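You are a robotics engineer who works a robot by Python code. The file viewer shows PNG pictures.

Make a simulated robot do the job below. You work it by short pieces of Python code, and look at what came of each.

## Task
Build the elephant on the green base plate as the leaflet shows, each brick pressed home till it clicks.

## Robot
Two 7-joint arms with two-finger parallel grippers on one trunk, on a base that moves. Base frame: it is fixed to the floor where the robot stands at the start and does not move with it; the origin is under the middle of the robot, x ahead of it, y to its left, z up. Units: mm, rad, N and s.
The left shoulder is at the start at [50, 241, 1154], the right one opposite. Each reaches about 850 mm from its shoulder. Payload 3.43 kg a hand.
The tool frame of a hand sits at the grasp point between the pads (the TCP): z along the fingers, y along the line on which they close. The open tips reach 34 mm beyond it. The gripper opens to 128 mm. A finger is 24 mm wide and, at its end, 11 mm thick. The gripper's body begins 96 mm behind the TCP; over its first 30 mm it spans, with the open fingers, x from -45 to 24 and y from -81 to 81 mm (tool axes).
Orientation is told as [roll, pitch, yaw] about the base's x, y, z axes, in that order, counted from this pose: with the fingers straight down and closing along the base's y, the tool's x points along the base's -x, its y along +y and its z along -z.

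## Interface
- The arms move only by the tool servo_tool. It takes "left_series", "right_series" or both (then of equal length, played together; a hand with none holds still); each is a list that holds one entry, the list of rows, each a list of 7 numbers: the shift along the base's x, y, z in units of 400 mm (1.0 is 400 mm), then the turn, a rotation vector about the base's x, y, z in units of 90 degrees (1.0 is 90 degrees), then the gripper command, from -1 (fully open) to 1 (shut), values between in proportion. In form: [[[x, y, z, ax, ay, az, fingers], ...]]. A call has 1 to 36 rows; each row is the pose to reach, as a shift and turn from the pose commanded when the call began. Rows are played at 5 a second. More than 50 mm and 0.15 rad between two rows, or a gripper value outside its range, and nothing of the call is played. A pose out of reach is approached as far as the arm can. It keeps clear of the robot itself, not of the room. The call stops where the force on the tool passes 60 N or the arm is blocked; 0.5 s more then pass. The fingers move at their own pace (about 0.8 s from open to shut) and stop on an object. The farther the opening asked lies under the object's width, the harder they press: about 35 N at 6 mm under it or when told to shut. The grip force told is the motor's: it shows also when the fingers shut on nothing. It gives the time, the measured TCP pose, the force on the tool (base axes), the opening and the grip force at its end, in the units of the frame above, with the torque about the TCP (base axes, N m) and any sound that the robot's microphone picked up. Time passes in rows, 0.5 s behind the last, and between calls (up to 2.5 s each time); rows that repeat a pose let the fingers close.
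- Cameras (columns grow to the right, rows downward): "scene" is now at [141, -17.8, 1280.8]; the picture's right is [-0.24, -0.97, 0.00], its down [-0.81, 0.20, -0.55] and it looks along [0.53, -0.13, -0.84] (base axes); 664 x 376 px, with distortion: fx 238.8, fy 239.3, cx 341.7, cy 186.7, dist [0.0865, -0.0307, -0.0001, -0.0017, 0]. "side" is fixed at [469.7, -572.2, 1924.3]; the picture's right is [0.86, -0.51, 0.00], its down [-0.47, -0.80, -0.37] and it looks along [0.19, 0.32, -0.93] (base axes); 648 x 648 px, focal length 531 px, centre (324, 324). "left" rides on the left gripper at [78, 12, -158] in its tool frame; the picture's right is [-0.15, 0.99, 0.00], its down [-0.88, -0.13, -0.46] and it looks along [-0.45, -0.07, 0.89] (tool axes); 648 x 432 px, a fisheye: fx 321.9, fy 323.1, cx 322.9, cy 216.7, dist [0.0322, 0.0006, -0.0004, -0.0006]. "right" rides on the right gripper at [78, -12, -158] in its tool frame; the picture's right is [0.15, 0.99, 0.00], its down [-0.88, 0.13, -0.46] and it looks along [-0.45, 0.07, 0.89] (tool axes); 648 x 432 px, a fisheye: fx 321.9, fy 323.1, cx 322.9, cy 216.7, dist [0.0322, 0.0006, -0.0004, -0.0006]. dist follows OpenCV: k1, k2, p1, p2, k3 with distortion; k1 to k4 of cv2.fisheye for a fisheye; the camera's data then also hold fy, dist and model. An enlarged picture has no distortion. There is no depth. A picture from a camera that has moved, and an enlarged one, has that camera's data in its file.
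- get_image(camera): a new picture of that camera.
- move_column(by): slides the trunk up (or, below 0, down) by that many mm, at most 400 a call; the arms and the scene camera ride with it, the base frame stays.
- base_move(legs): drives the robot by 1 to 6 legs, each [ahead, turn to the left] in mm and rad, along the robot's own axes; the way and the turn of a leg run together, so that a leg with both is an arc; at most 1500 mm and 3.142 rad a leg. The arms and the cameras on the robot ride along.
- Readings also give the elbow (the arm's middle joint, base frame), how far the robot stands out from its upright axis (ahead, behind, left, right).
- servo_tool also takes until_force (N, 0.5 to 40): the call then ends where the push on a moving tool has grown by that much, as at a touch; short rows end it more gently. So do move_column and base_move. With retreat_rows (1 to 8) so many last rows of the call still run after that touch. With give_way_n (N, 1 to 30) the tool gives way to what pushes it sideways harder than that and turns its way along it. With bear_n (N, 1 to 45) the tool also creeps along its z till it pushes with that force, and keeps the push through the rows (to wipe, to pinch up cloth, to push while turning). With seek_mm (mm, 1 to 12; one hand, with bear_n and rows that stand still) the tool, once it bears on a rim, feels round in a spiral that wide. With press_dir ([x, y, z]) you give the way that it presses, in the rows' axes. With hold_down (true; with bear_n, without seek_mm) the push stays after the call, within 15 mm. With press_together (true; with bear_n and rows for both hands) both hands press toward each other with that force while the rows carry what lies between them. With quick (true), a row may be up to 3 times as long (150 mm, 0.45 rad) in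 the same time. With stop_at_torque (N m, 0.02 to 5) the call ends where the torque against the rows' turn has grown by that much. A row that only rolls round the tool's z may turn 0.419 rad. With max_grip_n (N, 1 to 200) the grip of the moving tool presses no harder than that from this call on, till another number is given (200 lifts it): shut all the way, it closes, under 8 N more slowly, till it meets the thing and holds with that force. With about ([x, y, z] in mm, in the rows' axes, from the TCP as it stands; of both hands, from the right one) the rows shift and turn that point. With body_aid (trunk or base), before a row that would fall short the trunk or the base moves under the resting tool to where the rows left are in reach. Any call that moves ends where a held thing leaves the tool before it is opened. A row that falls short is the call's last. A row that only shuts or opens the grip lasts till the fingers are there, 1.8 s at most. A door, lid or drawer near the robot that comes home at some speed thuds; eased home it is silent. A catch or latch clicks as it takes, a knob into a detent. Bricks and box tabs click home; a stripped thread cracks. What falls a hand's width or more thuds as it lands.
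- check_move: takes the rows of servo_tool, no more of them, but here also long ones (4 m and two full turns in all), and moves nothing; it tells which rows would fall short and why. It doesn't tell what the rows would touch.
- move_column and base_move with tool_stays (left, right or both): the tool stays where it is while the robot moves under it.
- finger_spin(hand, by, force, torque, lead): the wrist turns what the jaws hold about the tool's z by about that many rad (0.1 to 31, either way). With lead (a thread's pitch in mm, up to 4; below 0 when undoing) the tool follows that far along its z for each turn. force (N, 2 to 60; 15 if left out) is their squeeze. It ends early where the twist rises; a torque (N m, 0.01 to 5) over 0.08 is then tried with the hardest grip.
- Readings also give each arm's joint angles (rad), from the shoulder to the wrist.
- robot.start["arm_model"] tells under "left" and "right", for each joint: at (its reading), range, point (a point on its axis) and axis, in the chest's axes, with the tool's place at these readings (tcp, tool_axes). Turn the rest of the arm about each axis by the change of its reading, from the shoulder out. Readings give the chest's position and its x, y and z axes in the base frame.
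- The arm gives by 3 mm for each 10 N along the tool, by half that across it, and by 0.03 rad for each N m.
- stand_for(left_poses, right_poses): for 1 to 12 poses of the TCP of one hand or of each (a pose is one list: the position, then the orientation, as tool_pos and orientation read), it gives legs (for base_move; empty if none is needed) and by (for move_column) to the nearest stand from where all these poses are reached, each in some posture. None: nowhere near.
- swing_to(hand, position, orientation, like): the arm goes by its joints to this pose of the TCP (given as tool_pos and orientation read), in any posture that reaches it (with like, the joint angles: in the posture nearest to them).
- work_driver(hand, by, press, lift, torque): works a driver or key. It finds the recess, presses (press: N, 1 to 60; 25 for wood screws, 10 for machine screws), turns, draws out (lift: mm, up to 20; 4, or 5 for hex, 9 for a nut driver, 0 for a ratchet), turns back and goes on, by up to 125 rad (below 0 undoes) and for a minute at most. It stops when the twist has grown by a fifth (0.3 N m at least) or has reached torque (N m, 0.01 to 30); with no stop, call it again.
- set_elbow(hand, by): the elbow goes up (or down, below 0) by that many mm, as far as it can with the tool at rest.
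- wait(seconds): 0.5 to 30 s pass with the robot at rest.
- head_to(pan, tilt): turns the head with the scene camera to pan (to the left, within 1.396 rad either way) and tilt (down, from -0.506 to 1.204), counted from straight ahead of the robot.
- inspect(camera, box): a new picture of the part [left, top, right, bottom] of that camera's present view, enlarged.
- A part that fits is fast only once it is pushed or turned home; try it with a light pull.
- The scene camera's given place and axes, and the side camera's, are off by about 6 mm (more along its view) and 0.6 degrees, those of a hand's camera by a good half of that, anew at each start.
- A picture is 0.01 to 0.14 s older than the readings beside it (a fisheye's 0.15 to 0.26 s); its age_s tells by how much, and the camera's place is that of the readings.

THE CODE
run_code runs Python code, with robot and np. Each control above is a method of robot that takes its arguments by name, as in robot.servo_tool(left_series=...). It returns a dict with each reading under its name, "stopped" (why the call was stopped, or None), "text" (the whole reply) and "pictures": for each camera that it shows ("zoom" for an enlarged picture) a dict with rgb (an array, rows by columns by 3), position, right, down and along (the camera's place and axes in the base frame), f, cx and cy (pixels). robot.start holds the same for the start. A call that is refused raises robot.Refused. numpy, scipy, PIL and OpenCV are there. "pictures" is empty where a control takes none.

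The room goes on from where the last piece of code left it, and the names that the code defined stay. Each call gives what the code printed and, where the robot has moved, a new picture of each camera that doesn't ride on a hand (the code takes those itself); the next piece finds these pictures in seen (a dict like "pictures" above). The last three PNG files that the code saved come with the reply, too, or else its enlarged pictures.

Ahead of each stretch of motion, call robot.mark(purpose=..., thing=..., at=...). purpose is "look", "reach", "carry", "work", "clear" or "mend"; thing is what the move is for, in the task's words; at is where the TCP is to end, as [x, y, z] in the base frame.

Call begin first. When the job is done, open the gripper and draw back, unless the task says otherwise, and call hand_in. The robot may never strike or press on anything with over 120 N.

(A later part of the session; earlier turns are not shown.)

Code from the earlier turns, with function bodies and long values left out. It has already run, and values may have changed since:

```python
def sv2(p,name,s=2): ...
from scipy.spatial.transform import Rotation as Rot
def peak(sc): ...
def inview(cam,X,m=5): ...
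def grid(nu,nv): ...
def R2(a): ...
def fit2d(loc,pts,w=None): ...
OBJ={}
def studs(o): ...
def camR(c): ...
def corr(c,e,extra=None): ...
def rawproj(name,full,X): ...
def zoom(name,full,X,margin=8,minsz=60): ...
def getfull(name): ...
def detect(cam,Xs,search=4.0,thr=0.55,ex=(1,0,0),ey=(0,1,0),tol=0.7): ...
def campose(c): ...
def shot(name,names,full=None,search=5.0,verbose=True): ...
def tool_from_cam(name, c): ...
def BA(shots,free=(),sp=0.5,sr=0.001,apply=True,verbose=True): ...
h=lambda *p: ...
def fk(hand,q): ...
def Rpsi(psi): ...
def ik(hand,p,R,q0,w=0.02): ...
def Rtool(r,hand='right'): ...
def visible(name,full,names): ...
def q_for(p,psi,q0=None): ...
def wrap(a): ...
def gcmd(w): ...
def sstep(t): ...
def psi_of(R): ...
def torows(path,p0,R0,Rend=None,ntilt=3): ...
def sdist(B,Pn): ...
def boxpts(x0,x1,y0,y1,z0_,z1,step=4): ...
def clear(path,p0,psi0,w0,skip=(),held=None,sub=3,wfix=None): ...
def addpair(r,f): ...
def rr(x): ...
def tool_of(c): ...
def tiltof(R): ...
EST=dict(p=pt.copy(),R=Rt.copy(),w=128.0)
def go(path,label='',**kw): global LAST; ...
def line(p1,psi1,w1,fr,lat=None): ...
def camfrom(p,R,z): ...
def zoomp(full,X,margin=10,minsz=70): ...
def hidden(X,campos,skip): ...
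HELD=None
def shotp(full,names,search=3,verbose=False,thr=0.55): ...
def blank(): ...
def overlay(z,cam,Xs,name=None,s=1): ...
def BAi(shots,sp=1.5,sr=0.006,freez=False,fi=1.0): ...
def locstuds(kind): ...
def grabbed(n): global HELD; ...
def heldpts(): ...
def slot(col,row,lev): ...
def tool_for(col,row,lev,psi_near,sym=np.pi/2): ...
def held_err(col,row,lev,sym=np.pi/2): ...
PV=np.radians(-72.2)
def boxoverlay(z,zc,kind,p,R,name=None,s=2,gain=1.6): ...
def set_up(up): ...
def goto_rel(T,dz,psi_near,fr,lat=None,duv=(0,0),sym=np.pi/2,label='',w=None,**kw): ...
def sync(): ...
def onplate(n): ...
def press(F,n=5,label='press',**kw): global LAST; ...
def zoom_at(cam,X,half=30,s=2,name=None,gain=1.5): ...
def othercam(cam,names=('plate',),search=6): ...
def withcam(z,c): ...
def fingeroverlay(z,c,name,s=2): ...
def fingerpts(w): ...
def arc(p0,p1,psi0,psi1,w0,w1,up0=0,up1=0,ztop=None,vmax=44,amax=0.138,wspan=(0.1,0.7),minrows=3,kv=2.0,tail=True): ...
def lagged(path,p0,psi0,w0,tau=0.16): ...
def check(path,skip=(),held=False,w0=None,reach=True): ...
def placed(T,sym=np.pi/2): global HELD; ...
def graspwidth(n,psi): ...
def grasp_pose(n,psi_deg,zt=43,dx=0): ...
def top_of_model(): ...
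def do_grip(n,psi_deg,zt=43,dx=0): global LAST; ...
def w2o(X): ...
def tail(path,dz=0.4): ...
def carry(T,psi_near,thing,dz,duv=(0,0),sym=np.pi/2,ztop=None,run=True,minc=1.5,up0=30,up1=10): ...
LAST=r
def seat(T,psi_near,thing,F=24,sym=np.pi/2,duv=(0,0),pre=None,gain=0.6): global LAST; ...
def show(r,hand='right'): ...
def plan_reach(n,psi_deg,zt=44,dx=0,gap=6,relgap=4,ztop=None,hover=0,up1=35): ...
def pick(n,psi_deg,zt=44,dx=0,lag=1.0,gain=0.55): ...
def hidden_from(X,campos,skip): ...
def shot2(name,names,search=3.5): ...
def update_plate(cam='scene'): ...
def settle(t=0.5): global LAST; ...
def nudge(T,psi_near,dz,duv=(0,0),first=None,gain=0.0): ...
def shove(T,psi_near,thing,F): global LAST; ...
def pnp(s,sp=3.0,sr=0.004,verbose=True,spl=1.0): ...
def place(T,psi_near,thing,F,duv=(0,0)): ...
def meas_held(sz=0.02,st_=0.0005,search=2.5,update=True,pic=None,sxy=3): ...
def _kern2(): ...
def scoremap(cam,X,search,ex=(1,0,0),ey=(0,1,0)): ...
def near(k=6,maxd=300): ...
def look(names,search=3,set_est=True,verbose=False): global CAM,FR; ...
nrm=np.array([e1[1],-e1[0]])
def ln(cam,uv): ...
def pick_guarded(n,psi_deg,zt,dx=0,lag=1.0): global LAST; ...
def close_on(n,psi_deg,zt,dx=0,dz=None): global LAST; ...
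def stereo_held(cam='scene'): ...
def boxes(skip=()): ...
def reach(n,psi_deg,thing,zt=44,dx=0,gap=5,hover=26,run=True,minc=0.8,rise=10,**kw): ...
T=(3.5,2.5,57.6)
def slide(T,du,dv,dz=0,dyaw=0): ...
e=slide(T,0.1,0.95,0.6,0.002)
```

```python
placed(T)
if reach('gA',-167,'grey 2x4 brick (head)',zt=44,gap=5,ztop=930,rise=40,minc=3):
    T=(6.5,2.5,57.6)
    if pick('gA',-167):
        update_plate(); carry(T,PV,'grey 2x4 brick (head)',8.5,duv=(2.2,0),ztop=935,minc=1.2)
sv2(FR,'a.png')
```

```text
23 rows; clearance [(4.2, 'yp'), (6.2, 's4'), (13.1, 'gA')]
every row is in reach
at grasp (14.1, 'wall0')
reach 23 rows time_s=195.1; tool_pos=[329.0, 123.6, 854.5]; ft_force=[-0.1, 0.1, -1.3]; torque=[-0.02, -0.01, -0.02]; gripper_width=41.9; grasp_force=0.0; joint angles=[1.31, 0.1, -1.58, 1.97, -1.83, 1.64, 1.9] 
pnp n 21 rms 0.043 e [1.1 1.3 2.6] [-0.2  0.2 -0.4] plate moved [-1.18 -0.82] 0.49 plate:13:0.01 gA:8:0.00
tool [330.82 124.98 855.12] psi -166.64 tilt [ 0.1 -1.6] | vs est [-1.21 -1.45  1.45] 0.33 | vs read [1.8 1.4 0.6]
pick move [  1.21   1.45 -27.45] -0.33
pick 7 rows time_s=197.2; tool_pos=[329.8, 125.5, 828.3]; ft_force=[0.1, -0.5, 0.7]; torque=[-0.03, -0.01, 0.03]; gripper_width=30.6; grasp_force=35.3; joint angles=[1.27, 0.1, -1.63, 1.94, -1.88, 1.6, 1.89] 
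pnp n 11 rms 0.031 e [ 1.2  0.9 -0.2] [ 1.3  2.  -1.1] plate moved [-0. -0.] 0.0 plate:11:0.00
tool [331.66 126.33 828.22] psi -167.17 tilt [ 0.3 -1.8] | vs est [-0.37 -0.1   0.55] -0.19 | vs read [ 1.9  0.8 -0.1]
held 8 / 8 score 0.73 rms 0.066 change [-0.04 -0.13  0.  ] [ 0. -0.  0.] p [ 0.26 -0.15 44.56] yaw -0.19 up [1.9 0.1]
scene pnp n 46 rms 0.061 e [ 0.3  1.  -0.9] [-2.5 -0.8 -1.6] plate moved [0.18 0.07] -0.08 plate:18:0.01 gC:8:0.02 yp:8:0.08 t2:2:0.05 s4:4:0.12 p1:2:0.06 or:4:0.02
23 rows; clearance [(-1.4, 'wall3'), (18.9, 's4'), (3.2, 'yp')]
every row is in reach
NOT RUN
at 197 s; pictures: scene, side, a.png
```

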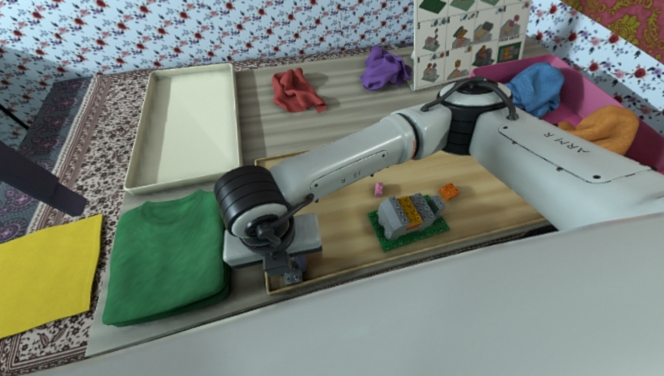

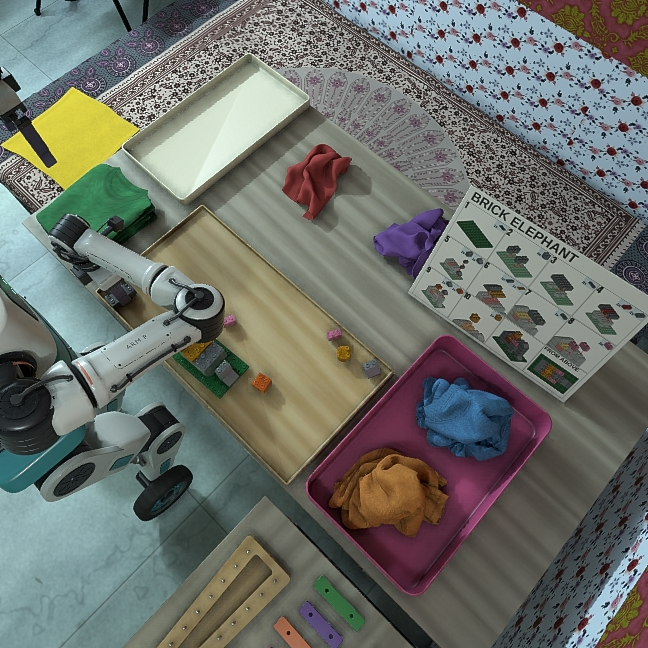

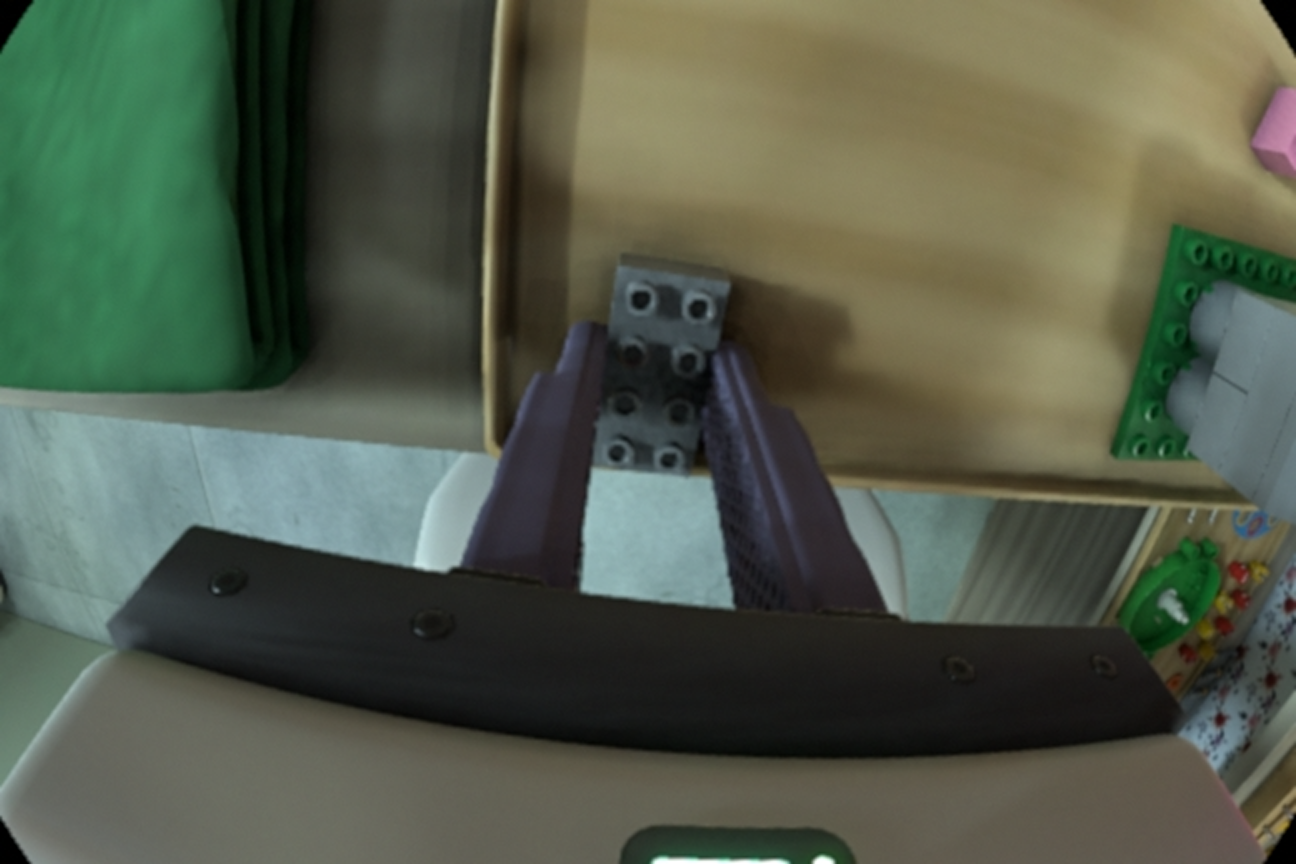

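```python
def carry(T,psi_near,thing,dz,duv=(0,0),sym=np.pi/2,ztop=None,run=True,minc=1.2,up0=30,up1=10,away=None):
    pS,RS,_=tool_for(*T,psi_near,sym); psi=psi_of(RS); tgt=pS+np.r_[R2(OBJ['plate']['yaw'])@np.array(duv,float),dz]
    p0=EST['p']+(np.r_[away,0] if away is not None else 0)
    path=tail(arc(p0,tgt,psi_of(EST['R']),psi,EST['w'],EST['w'],up0=up0,up1=up1,ztop=ztop))
    c,ok=check(path,held=True)
    if away is not None:
        c=min(v for v,n in clear(lagged(path,EST['p'],psi_of(EST['R']),30)[6:],path[2][0],path[2][1],30,(),heldpts(),1,LAST['right_gripper_width']+1.6)[1:])
    if not(run and ok and c>minc): print('NOT RUN',c); return False
    robot.mark(purpose='carry',thing=thing,at=pS.round(1).tolist())
    go(path,'carry',Rend=Rot.from_matrix(RS@Rpsi(psi).T).as_rotvec()); look(near(),search=4.5); meas_held(); held_err(*T,sym); return True
if carry(T,PV,'grey 2x4 brick (head)',8.5,duv=(2.2,0),ztop=935,away=nrm*2): meas_held(sz=0.3,pic='b.png'); held_err(*T)
sv2(FR,'a.png')
```

```text
23 rows; clearance [(-1.0, 'wall3'), (18.9, 's4'), (3.2, 'yp')]
every row is in reach
carry 23 rows time_s=202.2; tool_pos=[450.7, -152.5, 902.1]; ft_force=[-0.4, 0.1, 0.2]; torque=[0.0, 0.01, 0.0]; gripper_width=30.6; grasp_force=34.6; joint angles=[1.34, 1.19, -1.4, 2.33, -1.66, 1.6, -0.51] 
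pnp n 19 rms 0.053 e [-0.3  2.6 -0.2] [ 0.6 -3.1 -1.1] plate moved [-0.09 -0.15] 0.07 s4:4:0.01 yp:8:0.04 plate:1:0.01 gC:2:0.02 p1:2:0.00 or:2:0.00
tool [ 451.08 -150.23  900.97] psi -70.29 tilt [-3.4 -0.7] | vs est [-0.11  1.63  0.25] -0.06 | vs read [ 0.4  2.3 -1.1]
held 8 / 8 score 0.82 rms 0.065 change [ 0.15  0.19 -0.  ] [ 0.  -0.2  2.6] p [ 0.41  0.03 44.55] yaw -0.05 up [2.  0.1]
brick vs seat: u 0.61 v 0.70 z 8.76 yaw -0.28 deg, lean(u,v) [-5.5  0.6] mrad
held 8 / 8 score 0.82 rms 0.052 change [ 0.13 -0.03 -0.34] [ 0.  -0.1 -0.3] p [ 0.54  0.   44.21] yaw -0.06 up [2.1 0.1]
brick vs seat: u 0.48 v 0.68 z 9.09 yaw -0.27 deg, lean(u,v) [-5.6  0.6] mrad
at 202 s; pictures: scene, side, b.png, a.png
```

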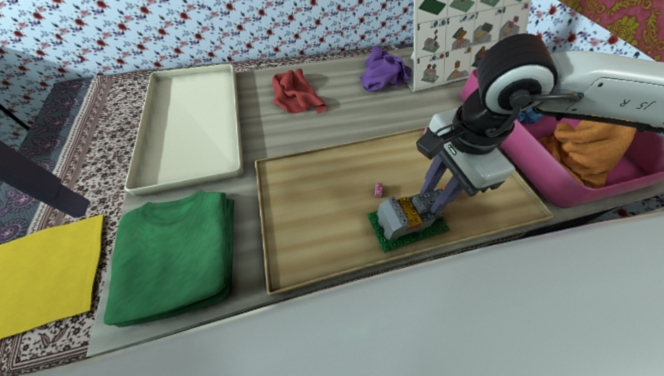

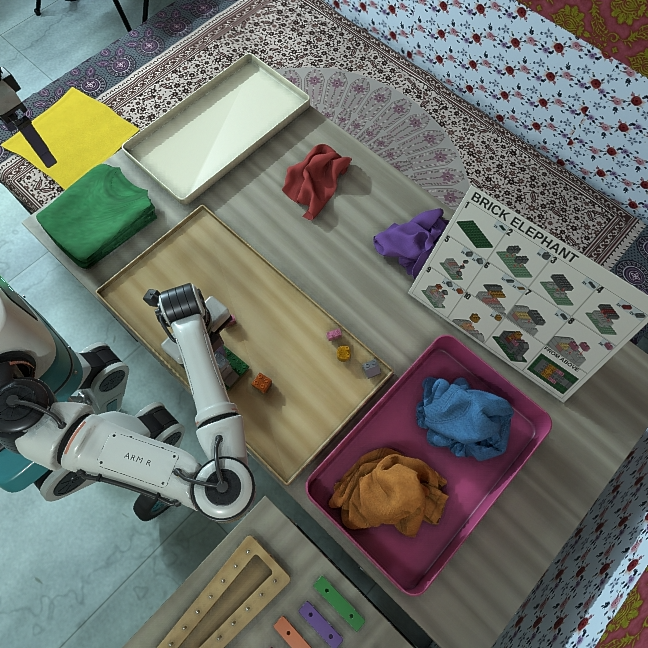

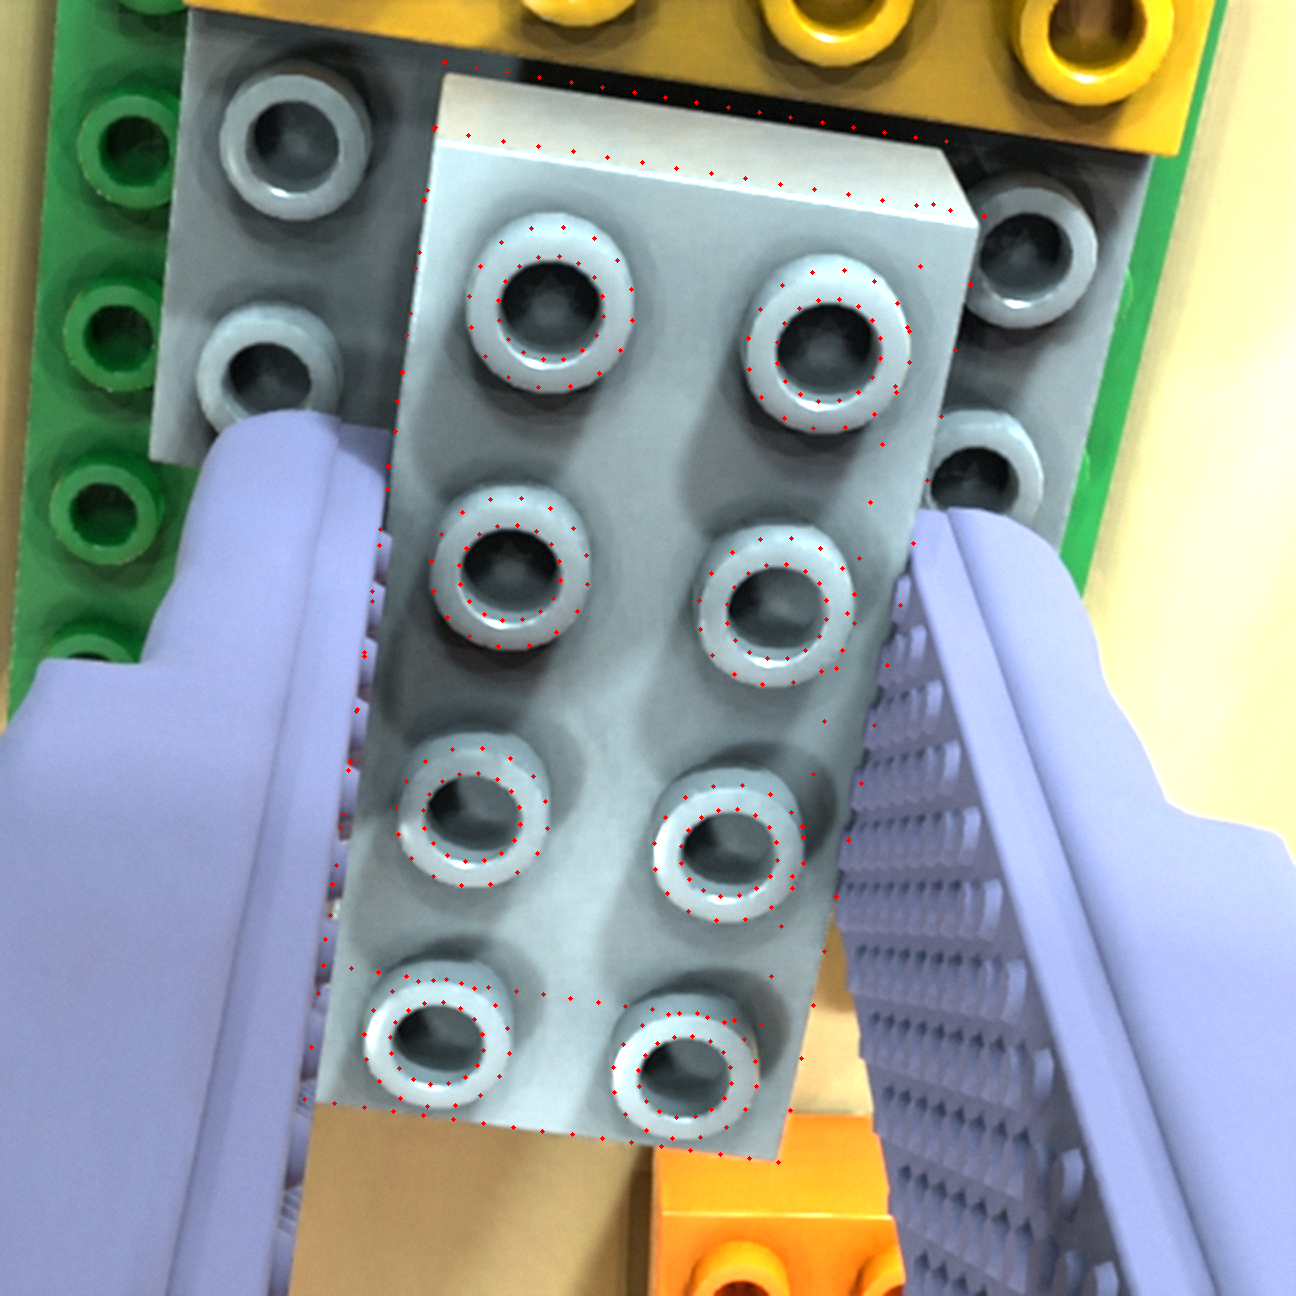

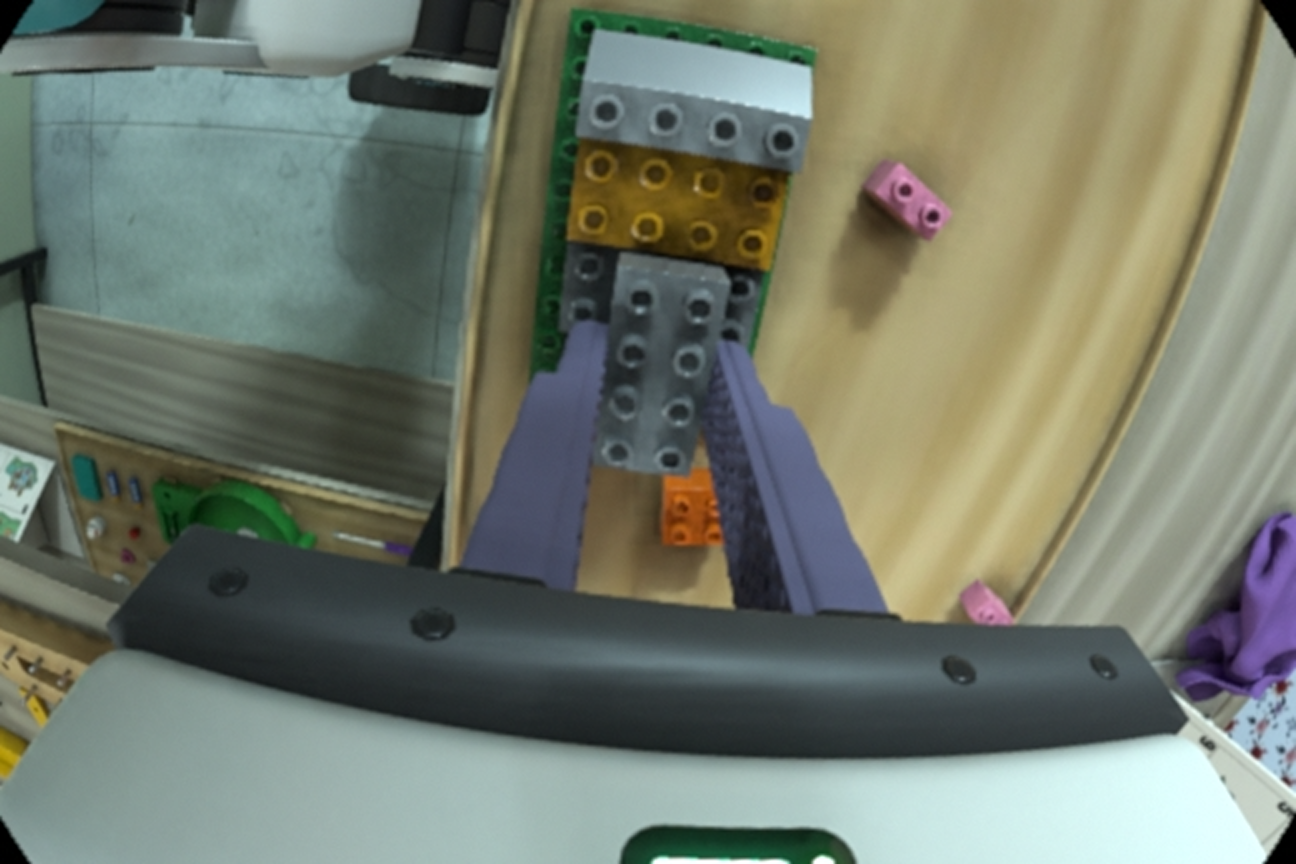

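```python
print(T, HELD if isinstance(HELD,(str,type(None))) else type(HELD))
ok=place(T,PV,'grey 2x4 brick (head)',30,duv=(0.15,0))
print(ok)
```

```text
(6.5, 2.5, 57.6) <class 'dict'>
nudge 6 rows time_s=203.5; tool_pos=[450.4, -153.2, 896.9]; ft_force=[-0.3, -1.4, 7.2]; torque=[0.16, 0.17, 0.05]; gripper_width=30.6; grasp_force=35.2; joint angles=[1.32, 1.19, -1.4, 2.33, -1.68, 1.58, -0.52] 
pnp n 18 rms 0.053 e [-1.1  2.5  0.9] [-3.1 -3.1  0.4] plate moved [ 0.08 -0.09] 0.03 s4:4:0.02 yp:8:0.03 gC:2:0.04 p1:2:0.00 or:2:0.00
tool [ 450.78 -150.75  896.69] psi -69.79 tilt [ 0.8 -1.2] | vs est [ 0.44 -0.59  3.02] 0.24 | vs read [ 0.4  2.5 -0.2]
held 8 / 8 score 0.81 rms 0.048 change [ 0.04 -0.02 -0.  ] [ 0.  -0.1  0.1] p [ 0.58 -0.02 44.21] yaw -0.06 up [2.2 0.1]
brick vs seat: u 0.54 v 0.22 z 4.82 yaw 0.20 deg, lean(u,v) [-1.8 -1.3] mrad
NOT ON THE STUDS
False
at 204 s; pictures: scene, side, 1130_zoom.png, 1131_zoom.png, 1132_zoom.png
```

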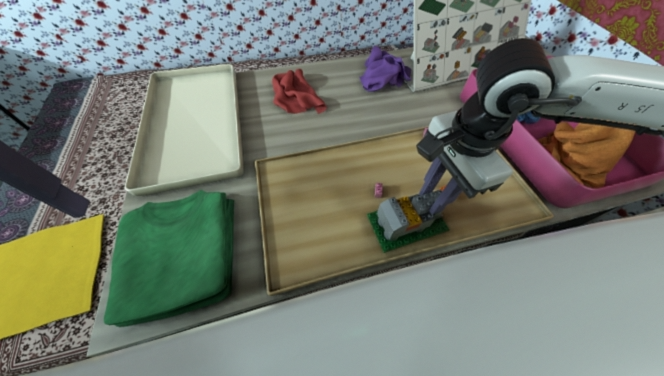

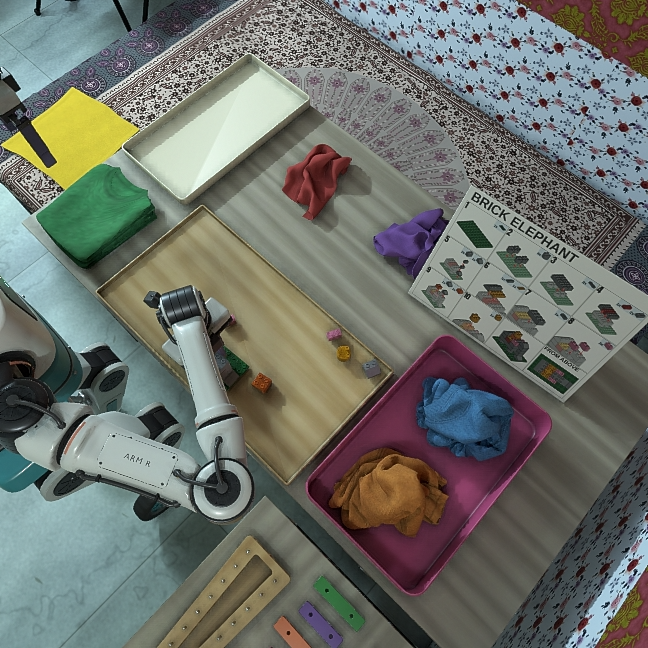

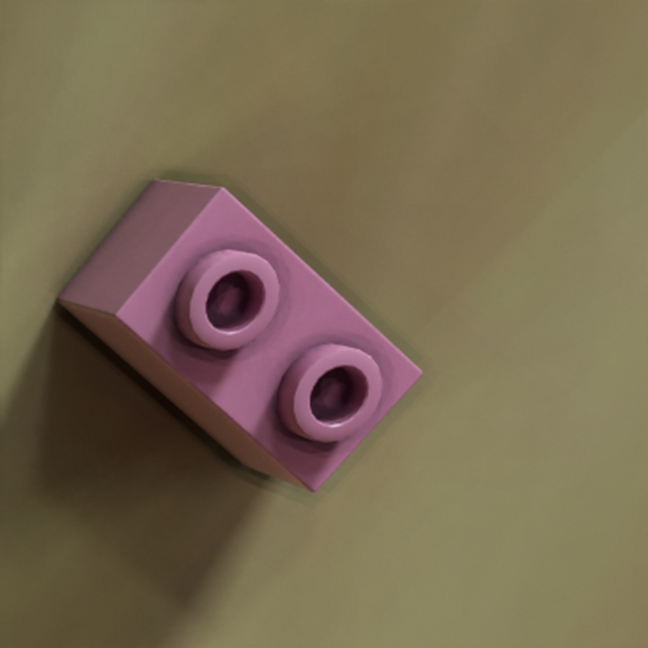

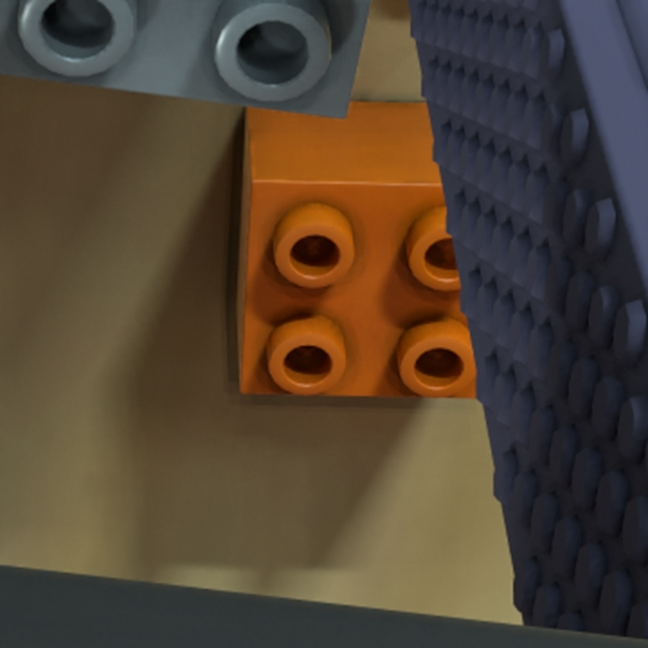

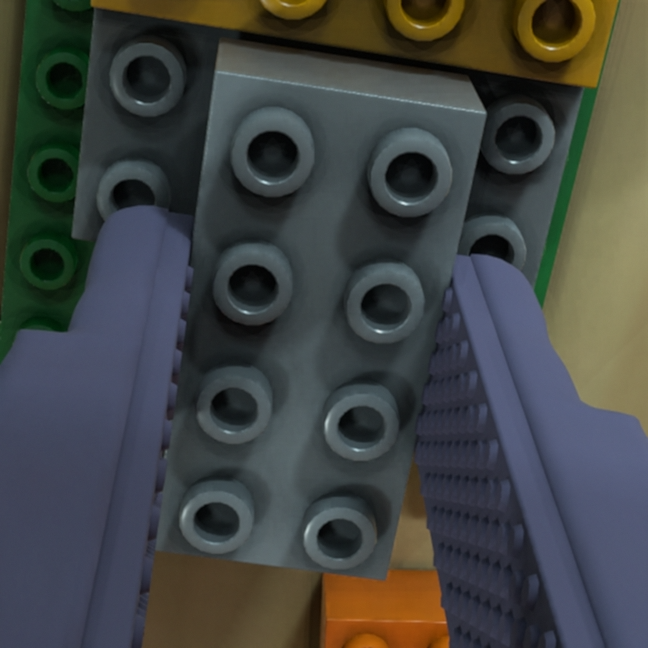

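```python
robot.mark(purpose='carry',thing='set on its studs: grey 2x4 brick (head)',at=tool_for(*T,PV)[0].round(1).tolist())
e=slide(T,-0.6,-0.25,0.8); print(e)
```

```text
slide 4 rows time_s=204.4; tool_pos=[450.4, -153.2, 896.9]; ft_force=[-0.4, -1.7, 8.1]; torque=[0.13, 0.12, 0.03]; gripper_width=30.6; grasp_force=34.9; joint angles=[1.32, 1.2, -1.4, 2.33, -1.68, 1.58, -0.52] 
pnp n 18 rms 0.058 e [-1.   2.   0.8] [-0.2 -2.2  0.4] plate moved [-0.05  0.09] -0.01 s4:4:0.02 yp:8:0.04 gC:2:0.03 p1:2:0.00 or:2:0.00
tool [ 450.81 -150.82  896.52] psi -69.8 tilt [ 4.2 -0.1] | vs est [ 0.47 -0.55 -0.97] -0.01 | vs read [ 0.4  2.4 -0.4]
held 8 / 8 score 0.8 rms 0.048 change [-0.01 -0.   -0.  ] [ 0.  -0.1  0. ] p [ 0.57 -0.02 44.21] yaw -0.06 up [2.3 0.1]
brick vs seat: u 0.56 v 0.24 z 4.65 yaw 0.20 deg, lean(u,v) [ 1.7 -1.4] mrad
[0.56086033 0.2433279  4.64991966]
at 204 s; pictures: scene, side, 1139_zoom.png, 1140_zoom.png, 1141_zoom.png
```

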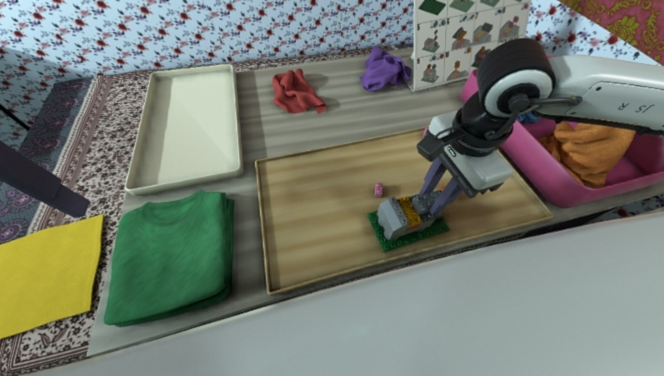

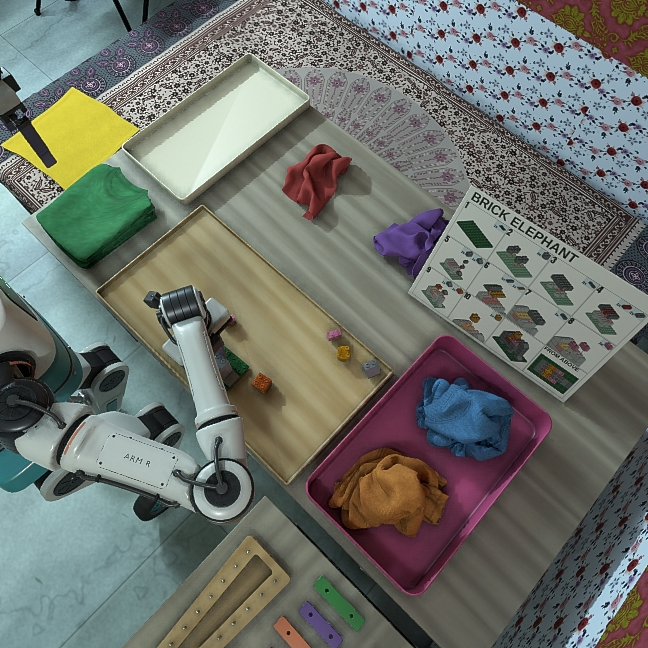

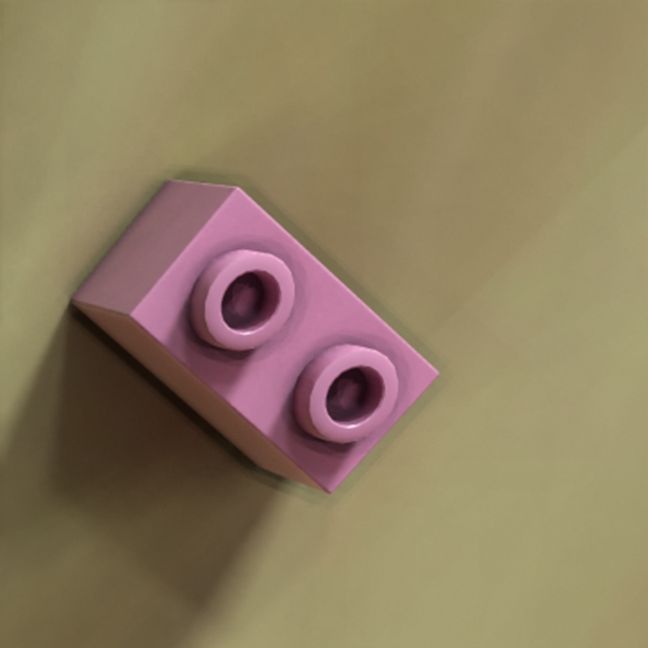

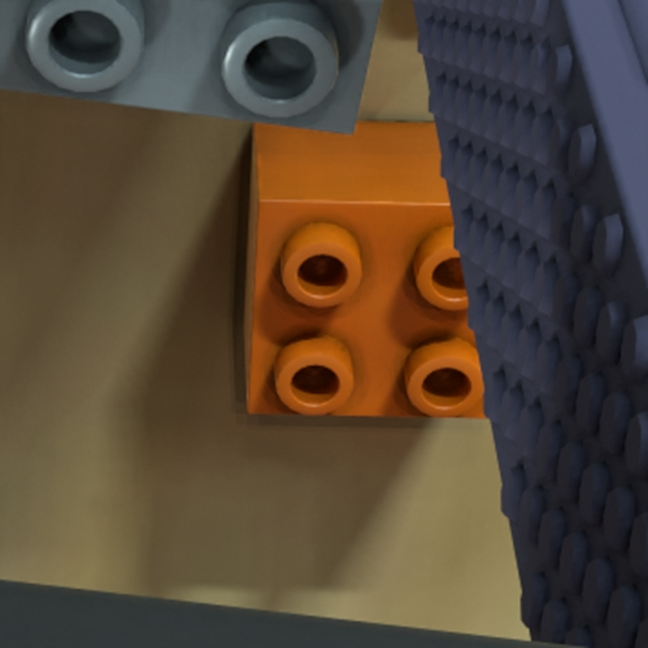

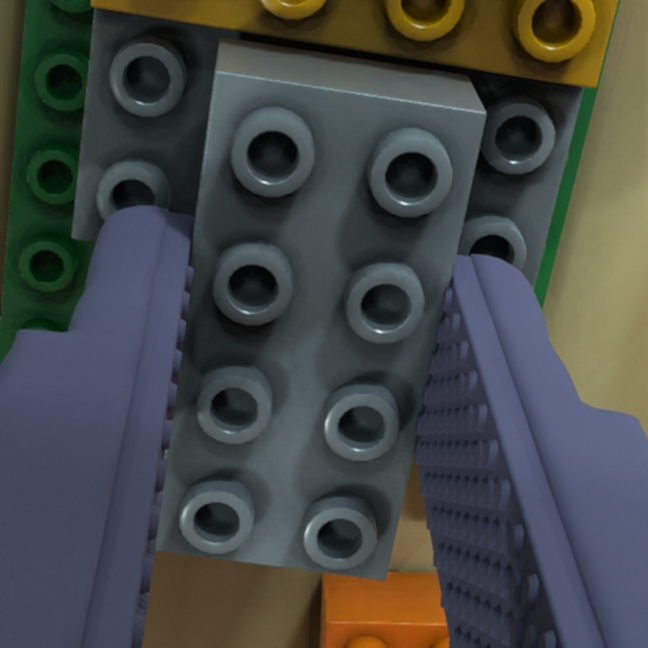

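```python
e=slide(T,-0.2,-0.1,2.2); print(e)
```

```text
slide 4 rows time_s=205.3; tool_pos=[449.3, -153.4, 895.3]; ft_force=[0.2, -0.5, -0.5]; torque=[-0.01, 0.0, -0.01]; gripper_width=30.6; grasp_force=35.4; joint angles=[1.32, 1.19, -1.4, 2.34, -1.68, 1.59, -0.52] 
pnp n 17 rms 0.063 e [-0.6  2.6 -0.4] [-1.  -2.3 -0.1] plate moved [-0.28 -0.31] 0.23 s4:4:0.04 yp:8:0.06 gC:1:0.09 p1:2:0.01 or:2:0.01
tool [ 450.01 -150.2   895.82] psi -69.85 tilt [ 0. -1.] | vs est [-0.63  0.47 -2.9 ] -0.05 | vs read [0.7 3.2 0.5]
held 8 / 8 score 0.81 rms 0.048 change [-0.  0.  0.] [ 0.  -0.1 -0. ] p [ 0.56 -0.02 44.21] yaw -0.06 up [2.3 0.2]
brick vs seat: u -0.30 v -0.07 z 3.95 yaw -0.08 deg, lean(u,v) [-2.7 -0.8] mrad
[-0.30027218 -0.07328504  3.9459638 ]
at 205 s; pictures: scene, side, 1148_zoom.png, 1149_zoom.png, 1150_zoom.png
```

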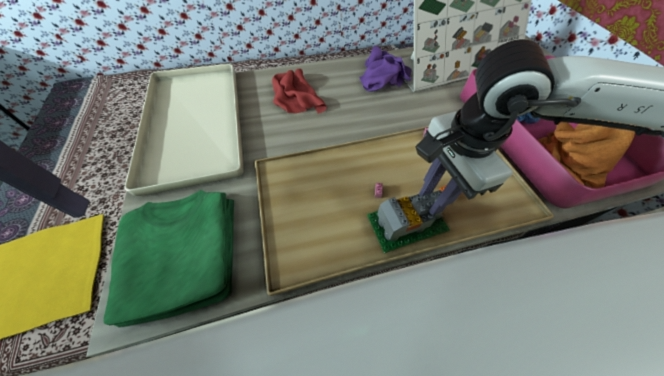

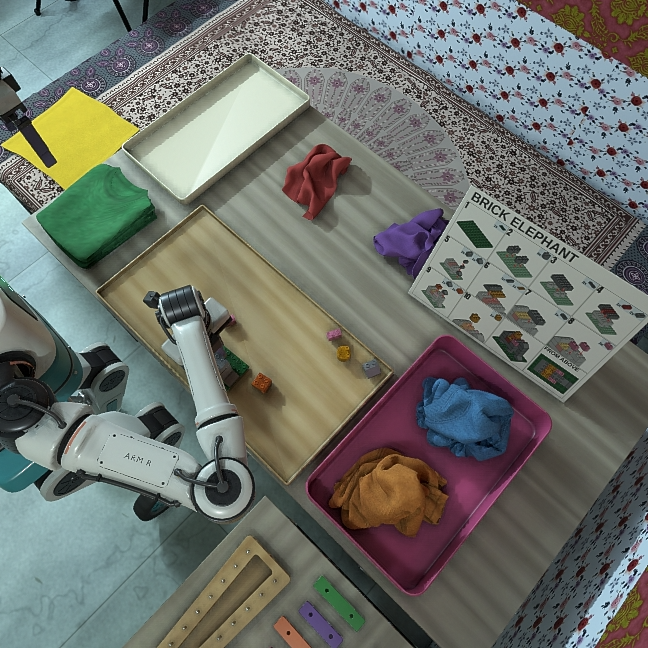

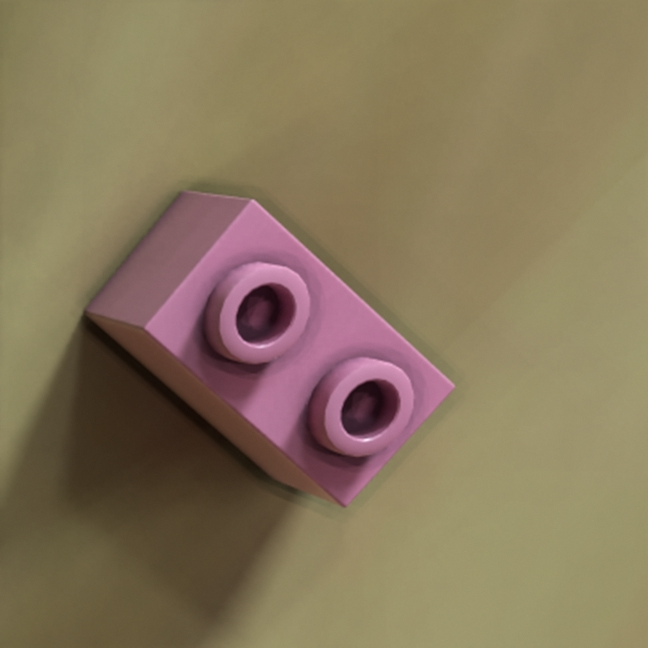

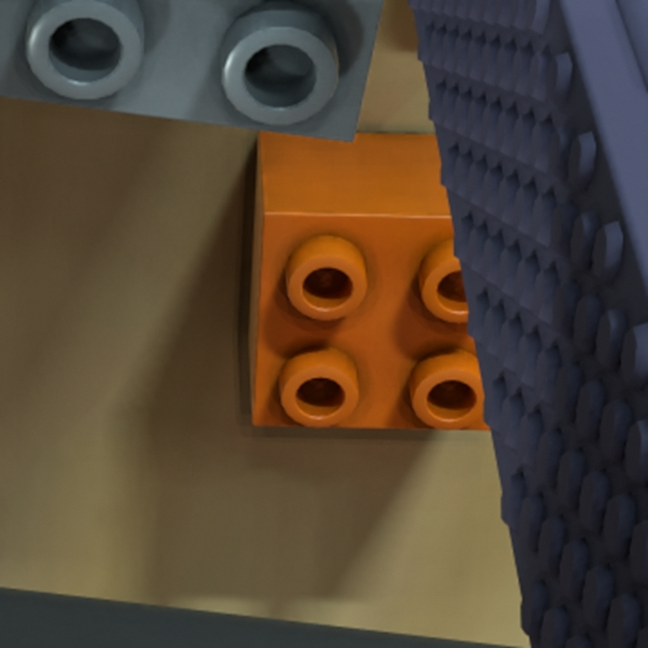

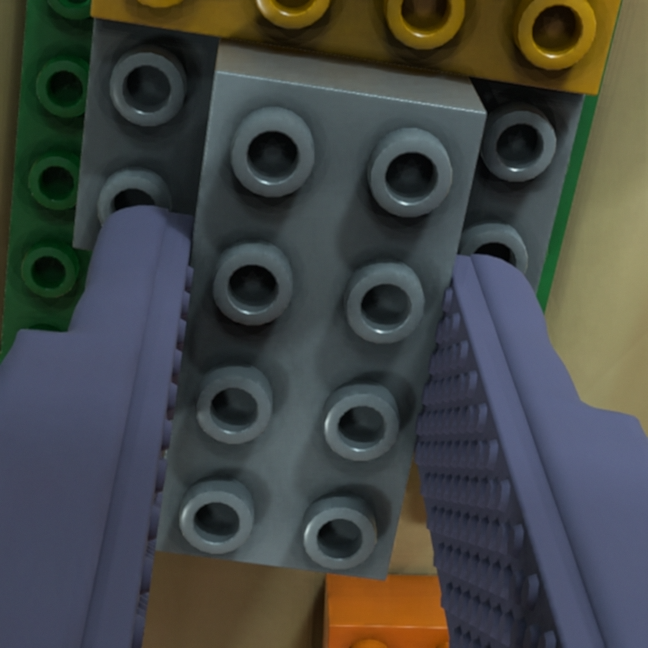

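```python
ok=shove(T,PV,'grey 2x4 brick (head)',28); print(ok)
```

```text
time_s=207.5; tool_pos=[450.5, -153.0, 892.1]; ft_force=[0.6, -0.9, 2.1]; torque=[0.04, 0.01, 0.01]; gripper_width=30.6; grasp_force=35.1; joint angles=[1.31, 1.19, -1.4, 2.33, -1.69, 1.58, -0.52] | STOP: stopped in row 8 (right hand): the force on the tool changed by as much as 
  extra {'heard': 'click'}
pnp n 18 rms 0.056 e [-0.1  2.5  1. ] [-1.5 -3.5 -0. ] plate moved [1.13 0.01] 0.07 s4:4:0.02 yp:8:0.05 gC:2:0.03 p1:2:0.01 or:2:0.01
tool [ 451.1  -150.14  892.35] psi -69.8 tilt [-0.  -2.2] | vs est [ 1.09  0.05 -0.27] 0.05 | vs read [0.6 2.9 0.2]
held 8 / 8 score 0.8 rms 0.047 change [-0.01  0.    0.  ] [ 0.  -0.   0.1] p [ 0.55 -0.01 44.21] yaw -0.05 up [2.4 0.2]
brick vs seat: u -0.32 v -0.09 z 0.47 yaw -0.11 deg, lean(u,v) [-3.1 -1.9] mrad
HEARD click OK
True
at 207 s; pictures: scene, side, 1157_zoom.png, 1158_zoom.png, 1159_zoom.png
```

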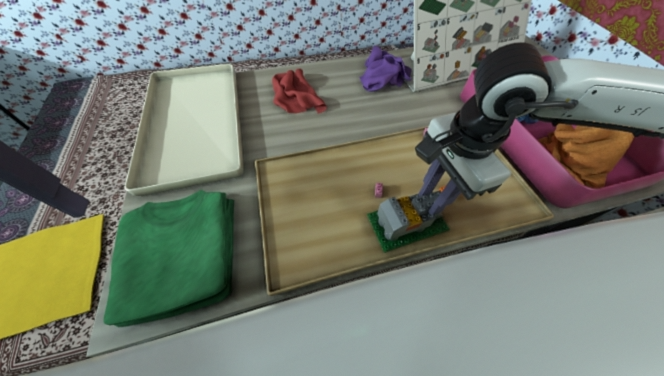

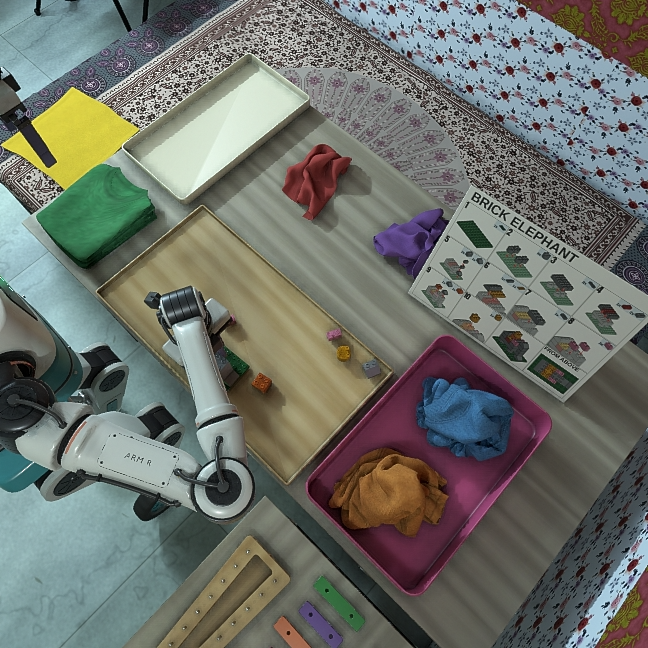

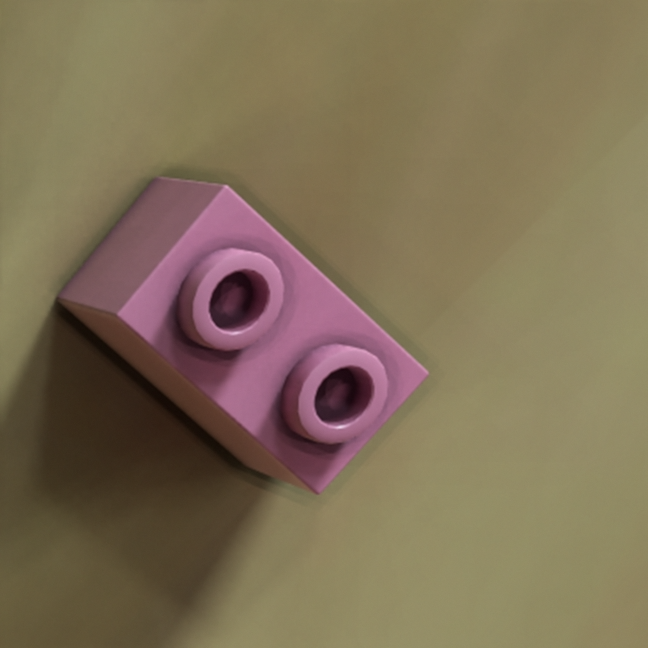

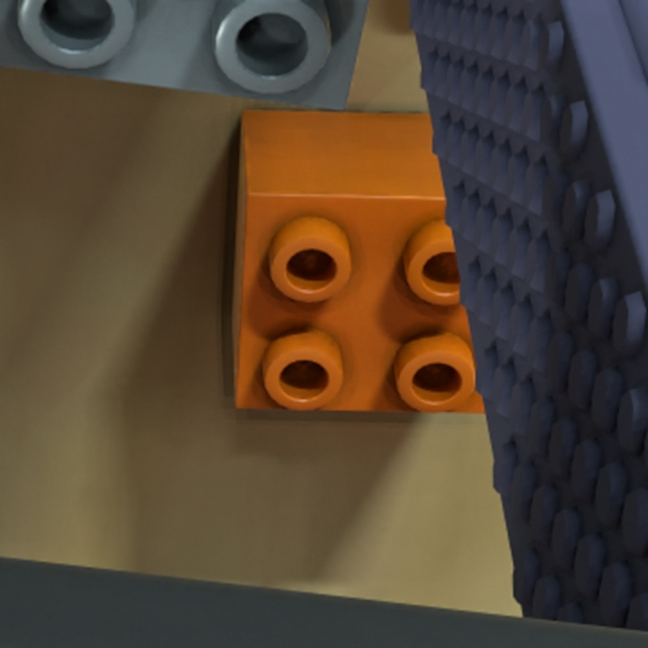

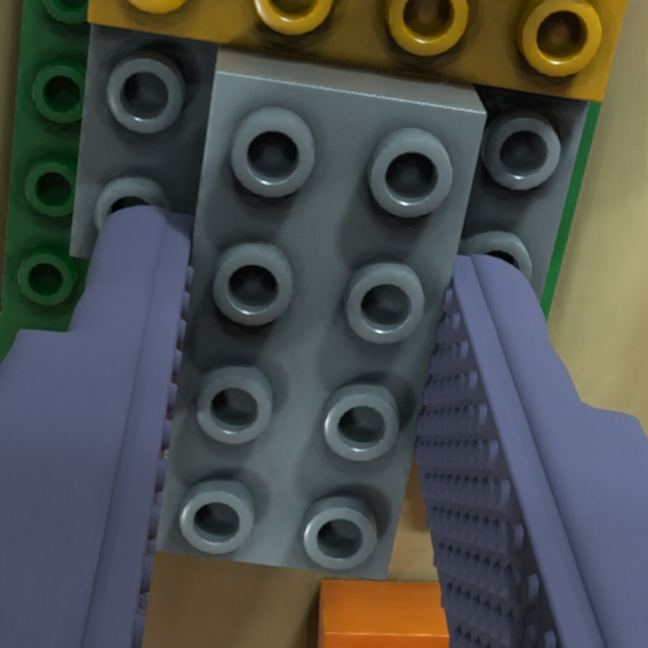

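```python
placed(T)
for n,o in OBJ.items(): print(n,{k:(np.round(v,2).tolist() if not isinstance(v,(str,bool)) else v) for k,v in o.items()})
from PIL import Image
import os
print([f for f in os.listdir('.') if not f[0].isdigit()])
a=robot.inspect(camera='side',box=[405,180,648,423])['pictures']['zoom']['rgb']
Image.fromarray(a).save('a.png')
```

```text
plate {'kind': 'plate', 'x': 440.05, 'y': -119.9, 'yaw': -1.22, 'zb': 783.66}
gA {'kind': '2x4', 'x': 451.18, 'y': -149.9, 'yaw': 1.93, 'zb': 847.66, 'slot': [6.5, 2.5, 57.6, 3.14]}
gB {'kind': '2x4', 'x': 423.35, 'y': -74.9, 'yaw': 0.36, 'zb': 828.46, 'slot': [1.5, 2.5, 38.4, 1.57]}
gC {'kind': '2x4', 'x': 445.62, 'y': -134.9, 'yaw': 0.36, 'zb': 828.46, 'slot': [5.5, 2.5, 38.4, 1.57]}
red {'kind': '2x4', 'x': 434.48, 'y': -104.9, 'yaw': 0.36, 'zb': 828.46, 'slot': [3.5, 2.5, 38.4, 1.57]}
yp {'kind': 'p2x4', 'x': 434.48, 'y': -104.9, 'yaw': 0.36, 'zb': 847.66, 'slot': [3.5, 2.5, 57.6, 1.57]}
L1 {'kind': '2x6', 'x': 449.48, 'y': -99.33, 'yaw': -1.22, 'zb': 809.26, 'slot': [3.5, 3.5, 19.2, -0.0]}
L2 {'kind': '2x6', 'x': 419.48, 'y': -110.47, 'yaw': -4.36, 'zb': 809.26, 'slot': [3.5, 1.5, 19.2, -3.14]}
r1 {'kind': 'rnd', 'x': 408.35, 'y': -80.47, 'yaw': 0.36, 'zb': 790.06, 'slot': [1.5, 1.5, 0.0, 1.57]}
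r2 {'kind': 'rnd', 'x': 438.35, 'y': -69.33, 'yaw': 0.36, 'zb': 790.06, 'slot': [1.5, 3.5, 0.0, 1.57]}
r3 {'kind': 'rnd', 'x': 460.62, 'y': -129.34, 'yaw': -2.79, 'zb': 790.06, 'slot': [5.5, 3.5, 0.0, -1.57]}
r4 {'kind': 'rnd', 'x': 430.62, 'y': -140.47, 'yaw': 0.36, 'zb': 790.06, 'slot': [5.5, 1.5, 0.0, 1.57]}
ry {'kind': 'rnd', 'x': 707.38, 'y': -260.23, 'yaw': -0.45, 'zb': 783.66}
or {'kind': '2x2', 'x': 517.54, 'y': -227.43, 'yaw': 0.48, 'zb': 783.66}
p1 {'kind': '1x2', 'x': 519.69, 'y': -59.23, 'yaw': -0.11, 'zb': 783.66}
p2 {'kind': '1x2', 'x': 712.25, 'y': -210.09, 'yaw': -0.19, 'zb': 783.66}
t1 {'kind': '1x2', 'x': 459.53, 'y': -172.4, 'yaw': 0.36, 'zb': 809.26, 'slot': [8.0, 2.5, 19.2, 1.57]}
t2 {'kind': '1x2', 'x': 459.53, 'y': -172.4, 'yaw': 0.36, 'zb': 828.46, 'slot': [8.0, 2.5, 38.4, 1.57]}
sA {'kind': 's2', 'x': 743.17, 'y': -321.78, 'yaw': -0.11, 'zb': 783.66}
sB {'kind': 's2', 'x': 462.32, 'y': -179.9, 'yaw': 0.36, 'zb': 790.06, 'slot': [8.5, 2.5, 0.0, 1.57]}
s4 {'kind': 's4', 'x': 423.35, 'y': -74.9, 'yaw': -2.79, 'zb': 847.66, 'slot': [1.5, 2.5, 57.6, -1.57]}
['now.json', '.link', 'rect.png', 'tray.png', 'leaf.png', '.new', 'a.png', '.mark', 'c.png', '.shown', 'printed.txt', 'pics', 'b.png']
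at 207 s; pictures: a.png
```

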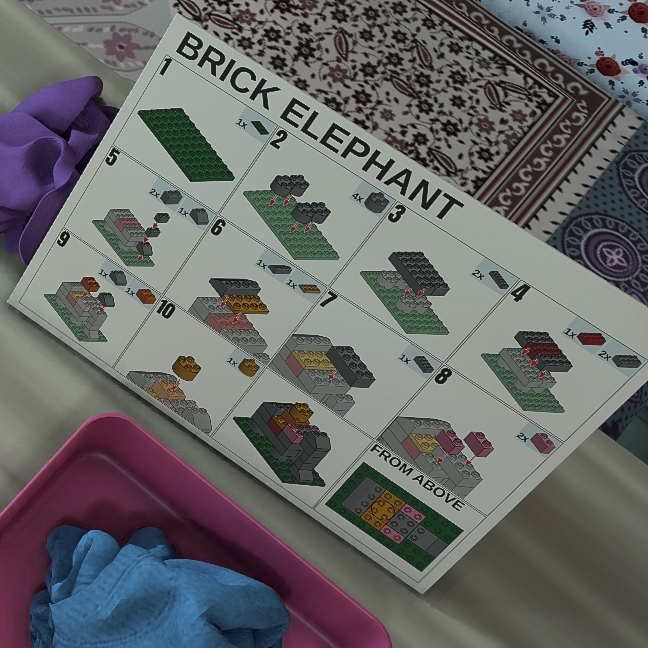

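```python
def zc(box,name):
    a=robot.inspect(camera='side',box=box)['pictures']['zoom']['rgb']; Image.fromarray(a).save(name)
s=243/648
def bx(x0,y0,sz): return [405+x0*s,180+y0*s,405+(x0+sz)*s,180+(y0+sz)*s]
zc(bx(310,365,230),'a.png'); zc(bx(10,225,230),'b.png'); zc(bx(110,295,230),'c.png')
```

```text
at 207 s; pictures: a.png, b.png, c.png
```

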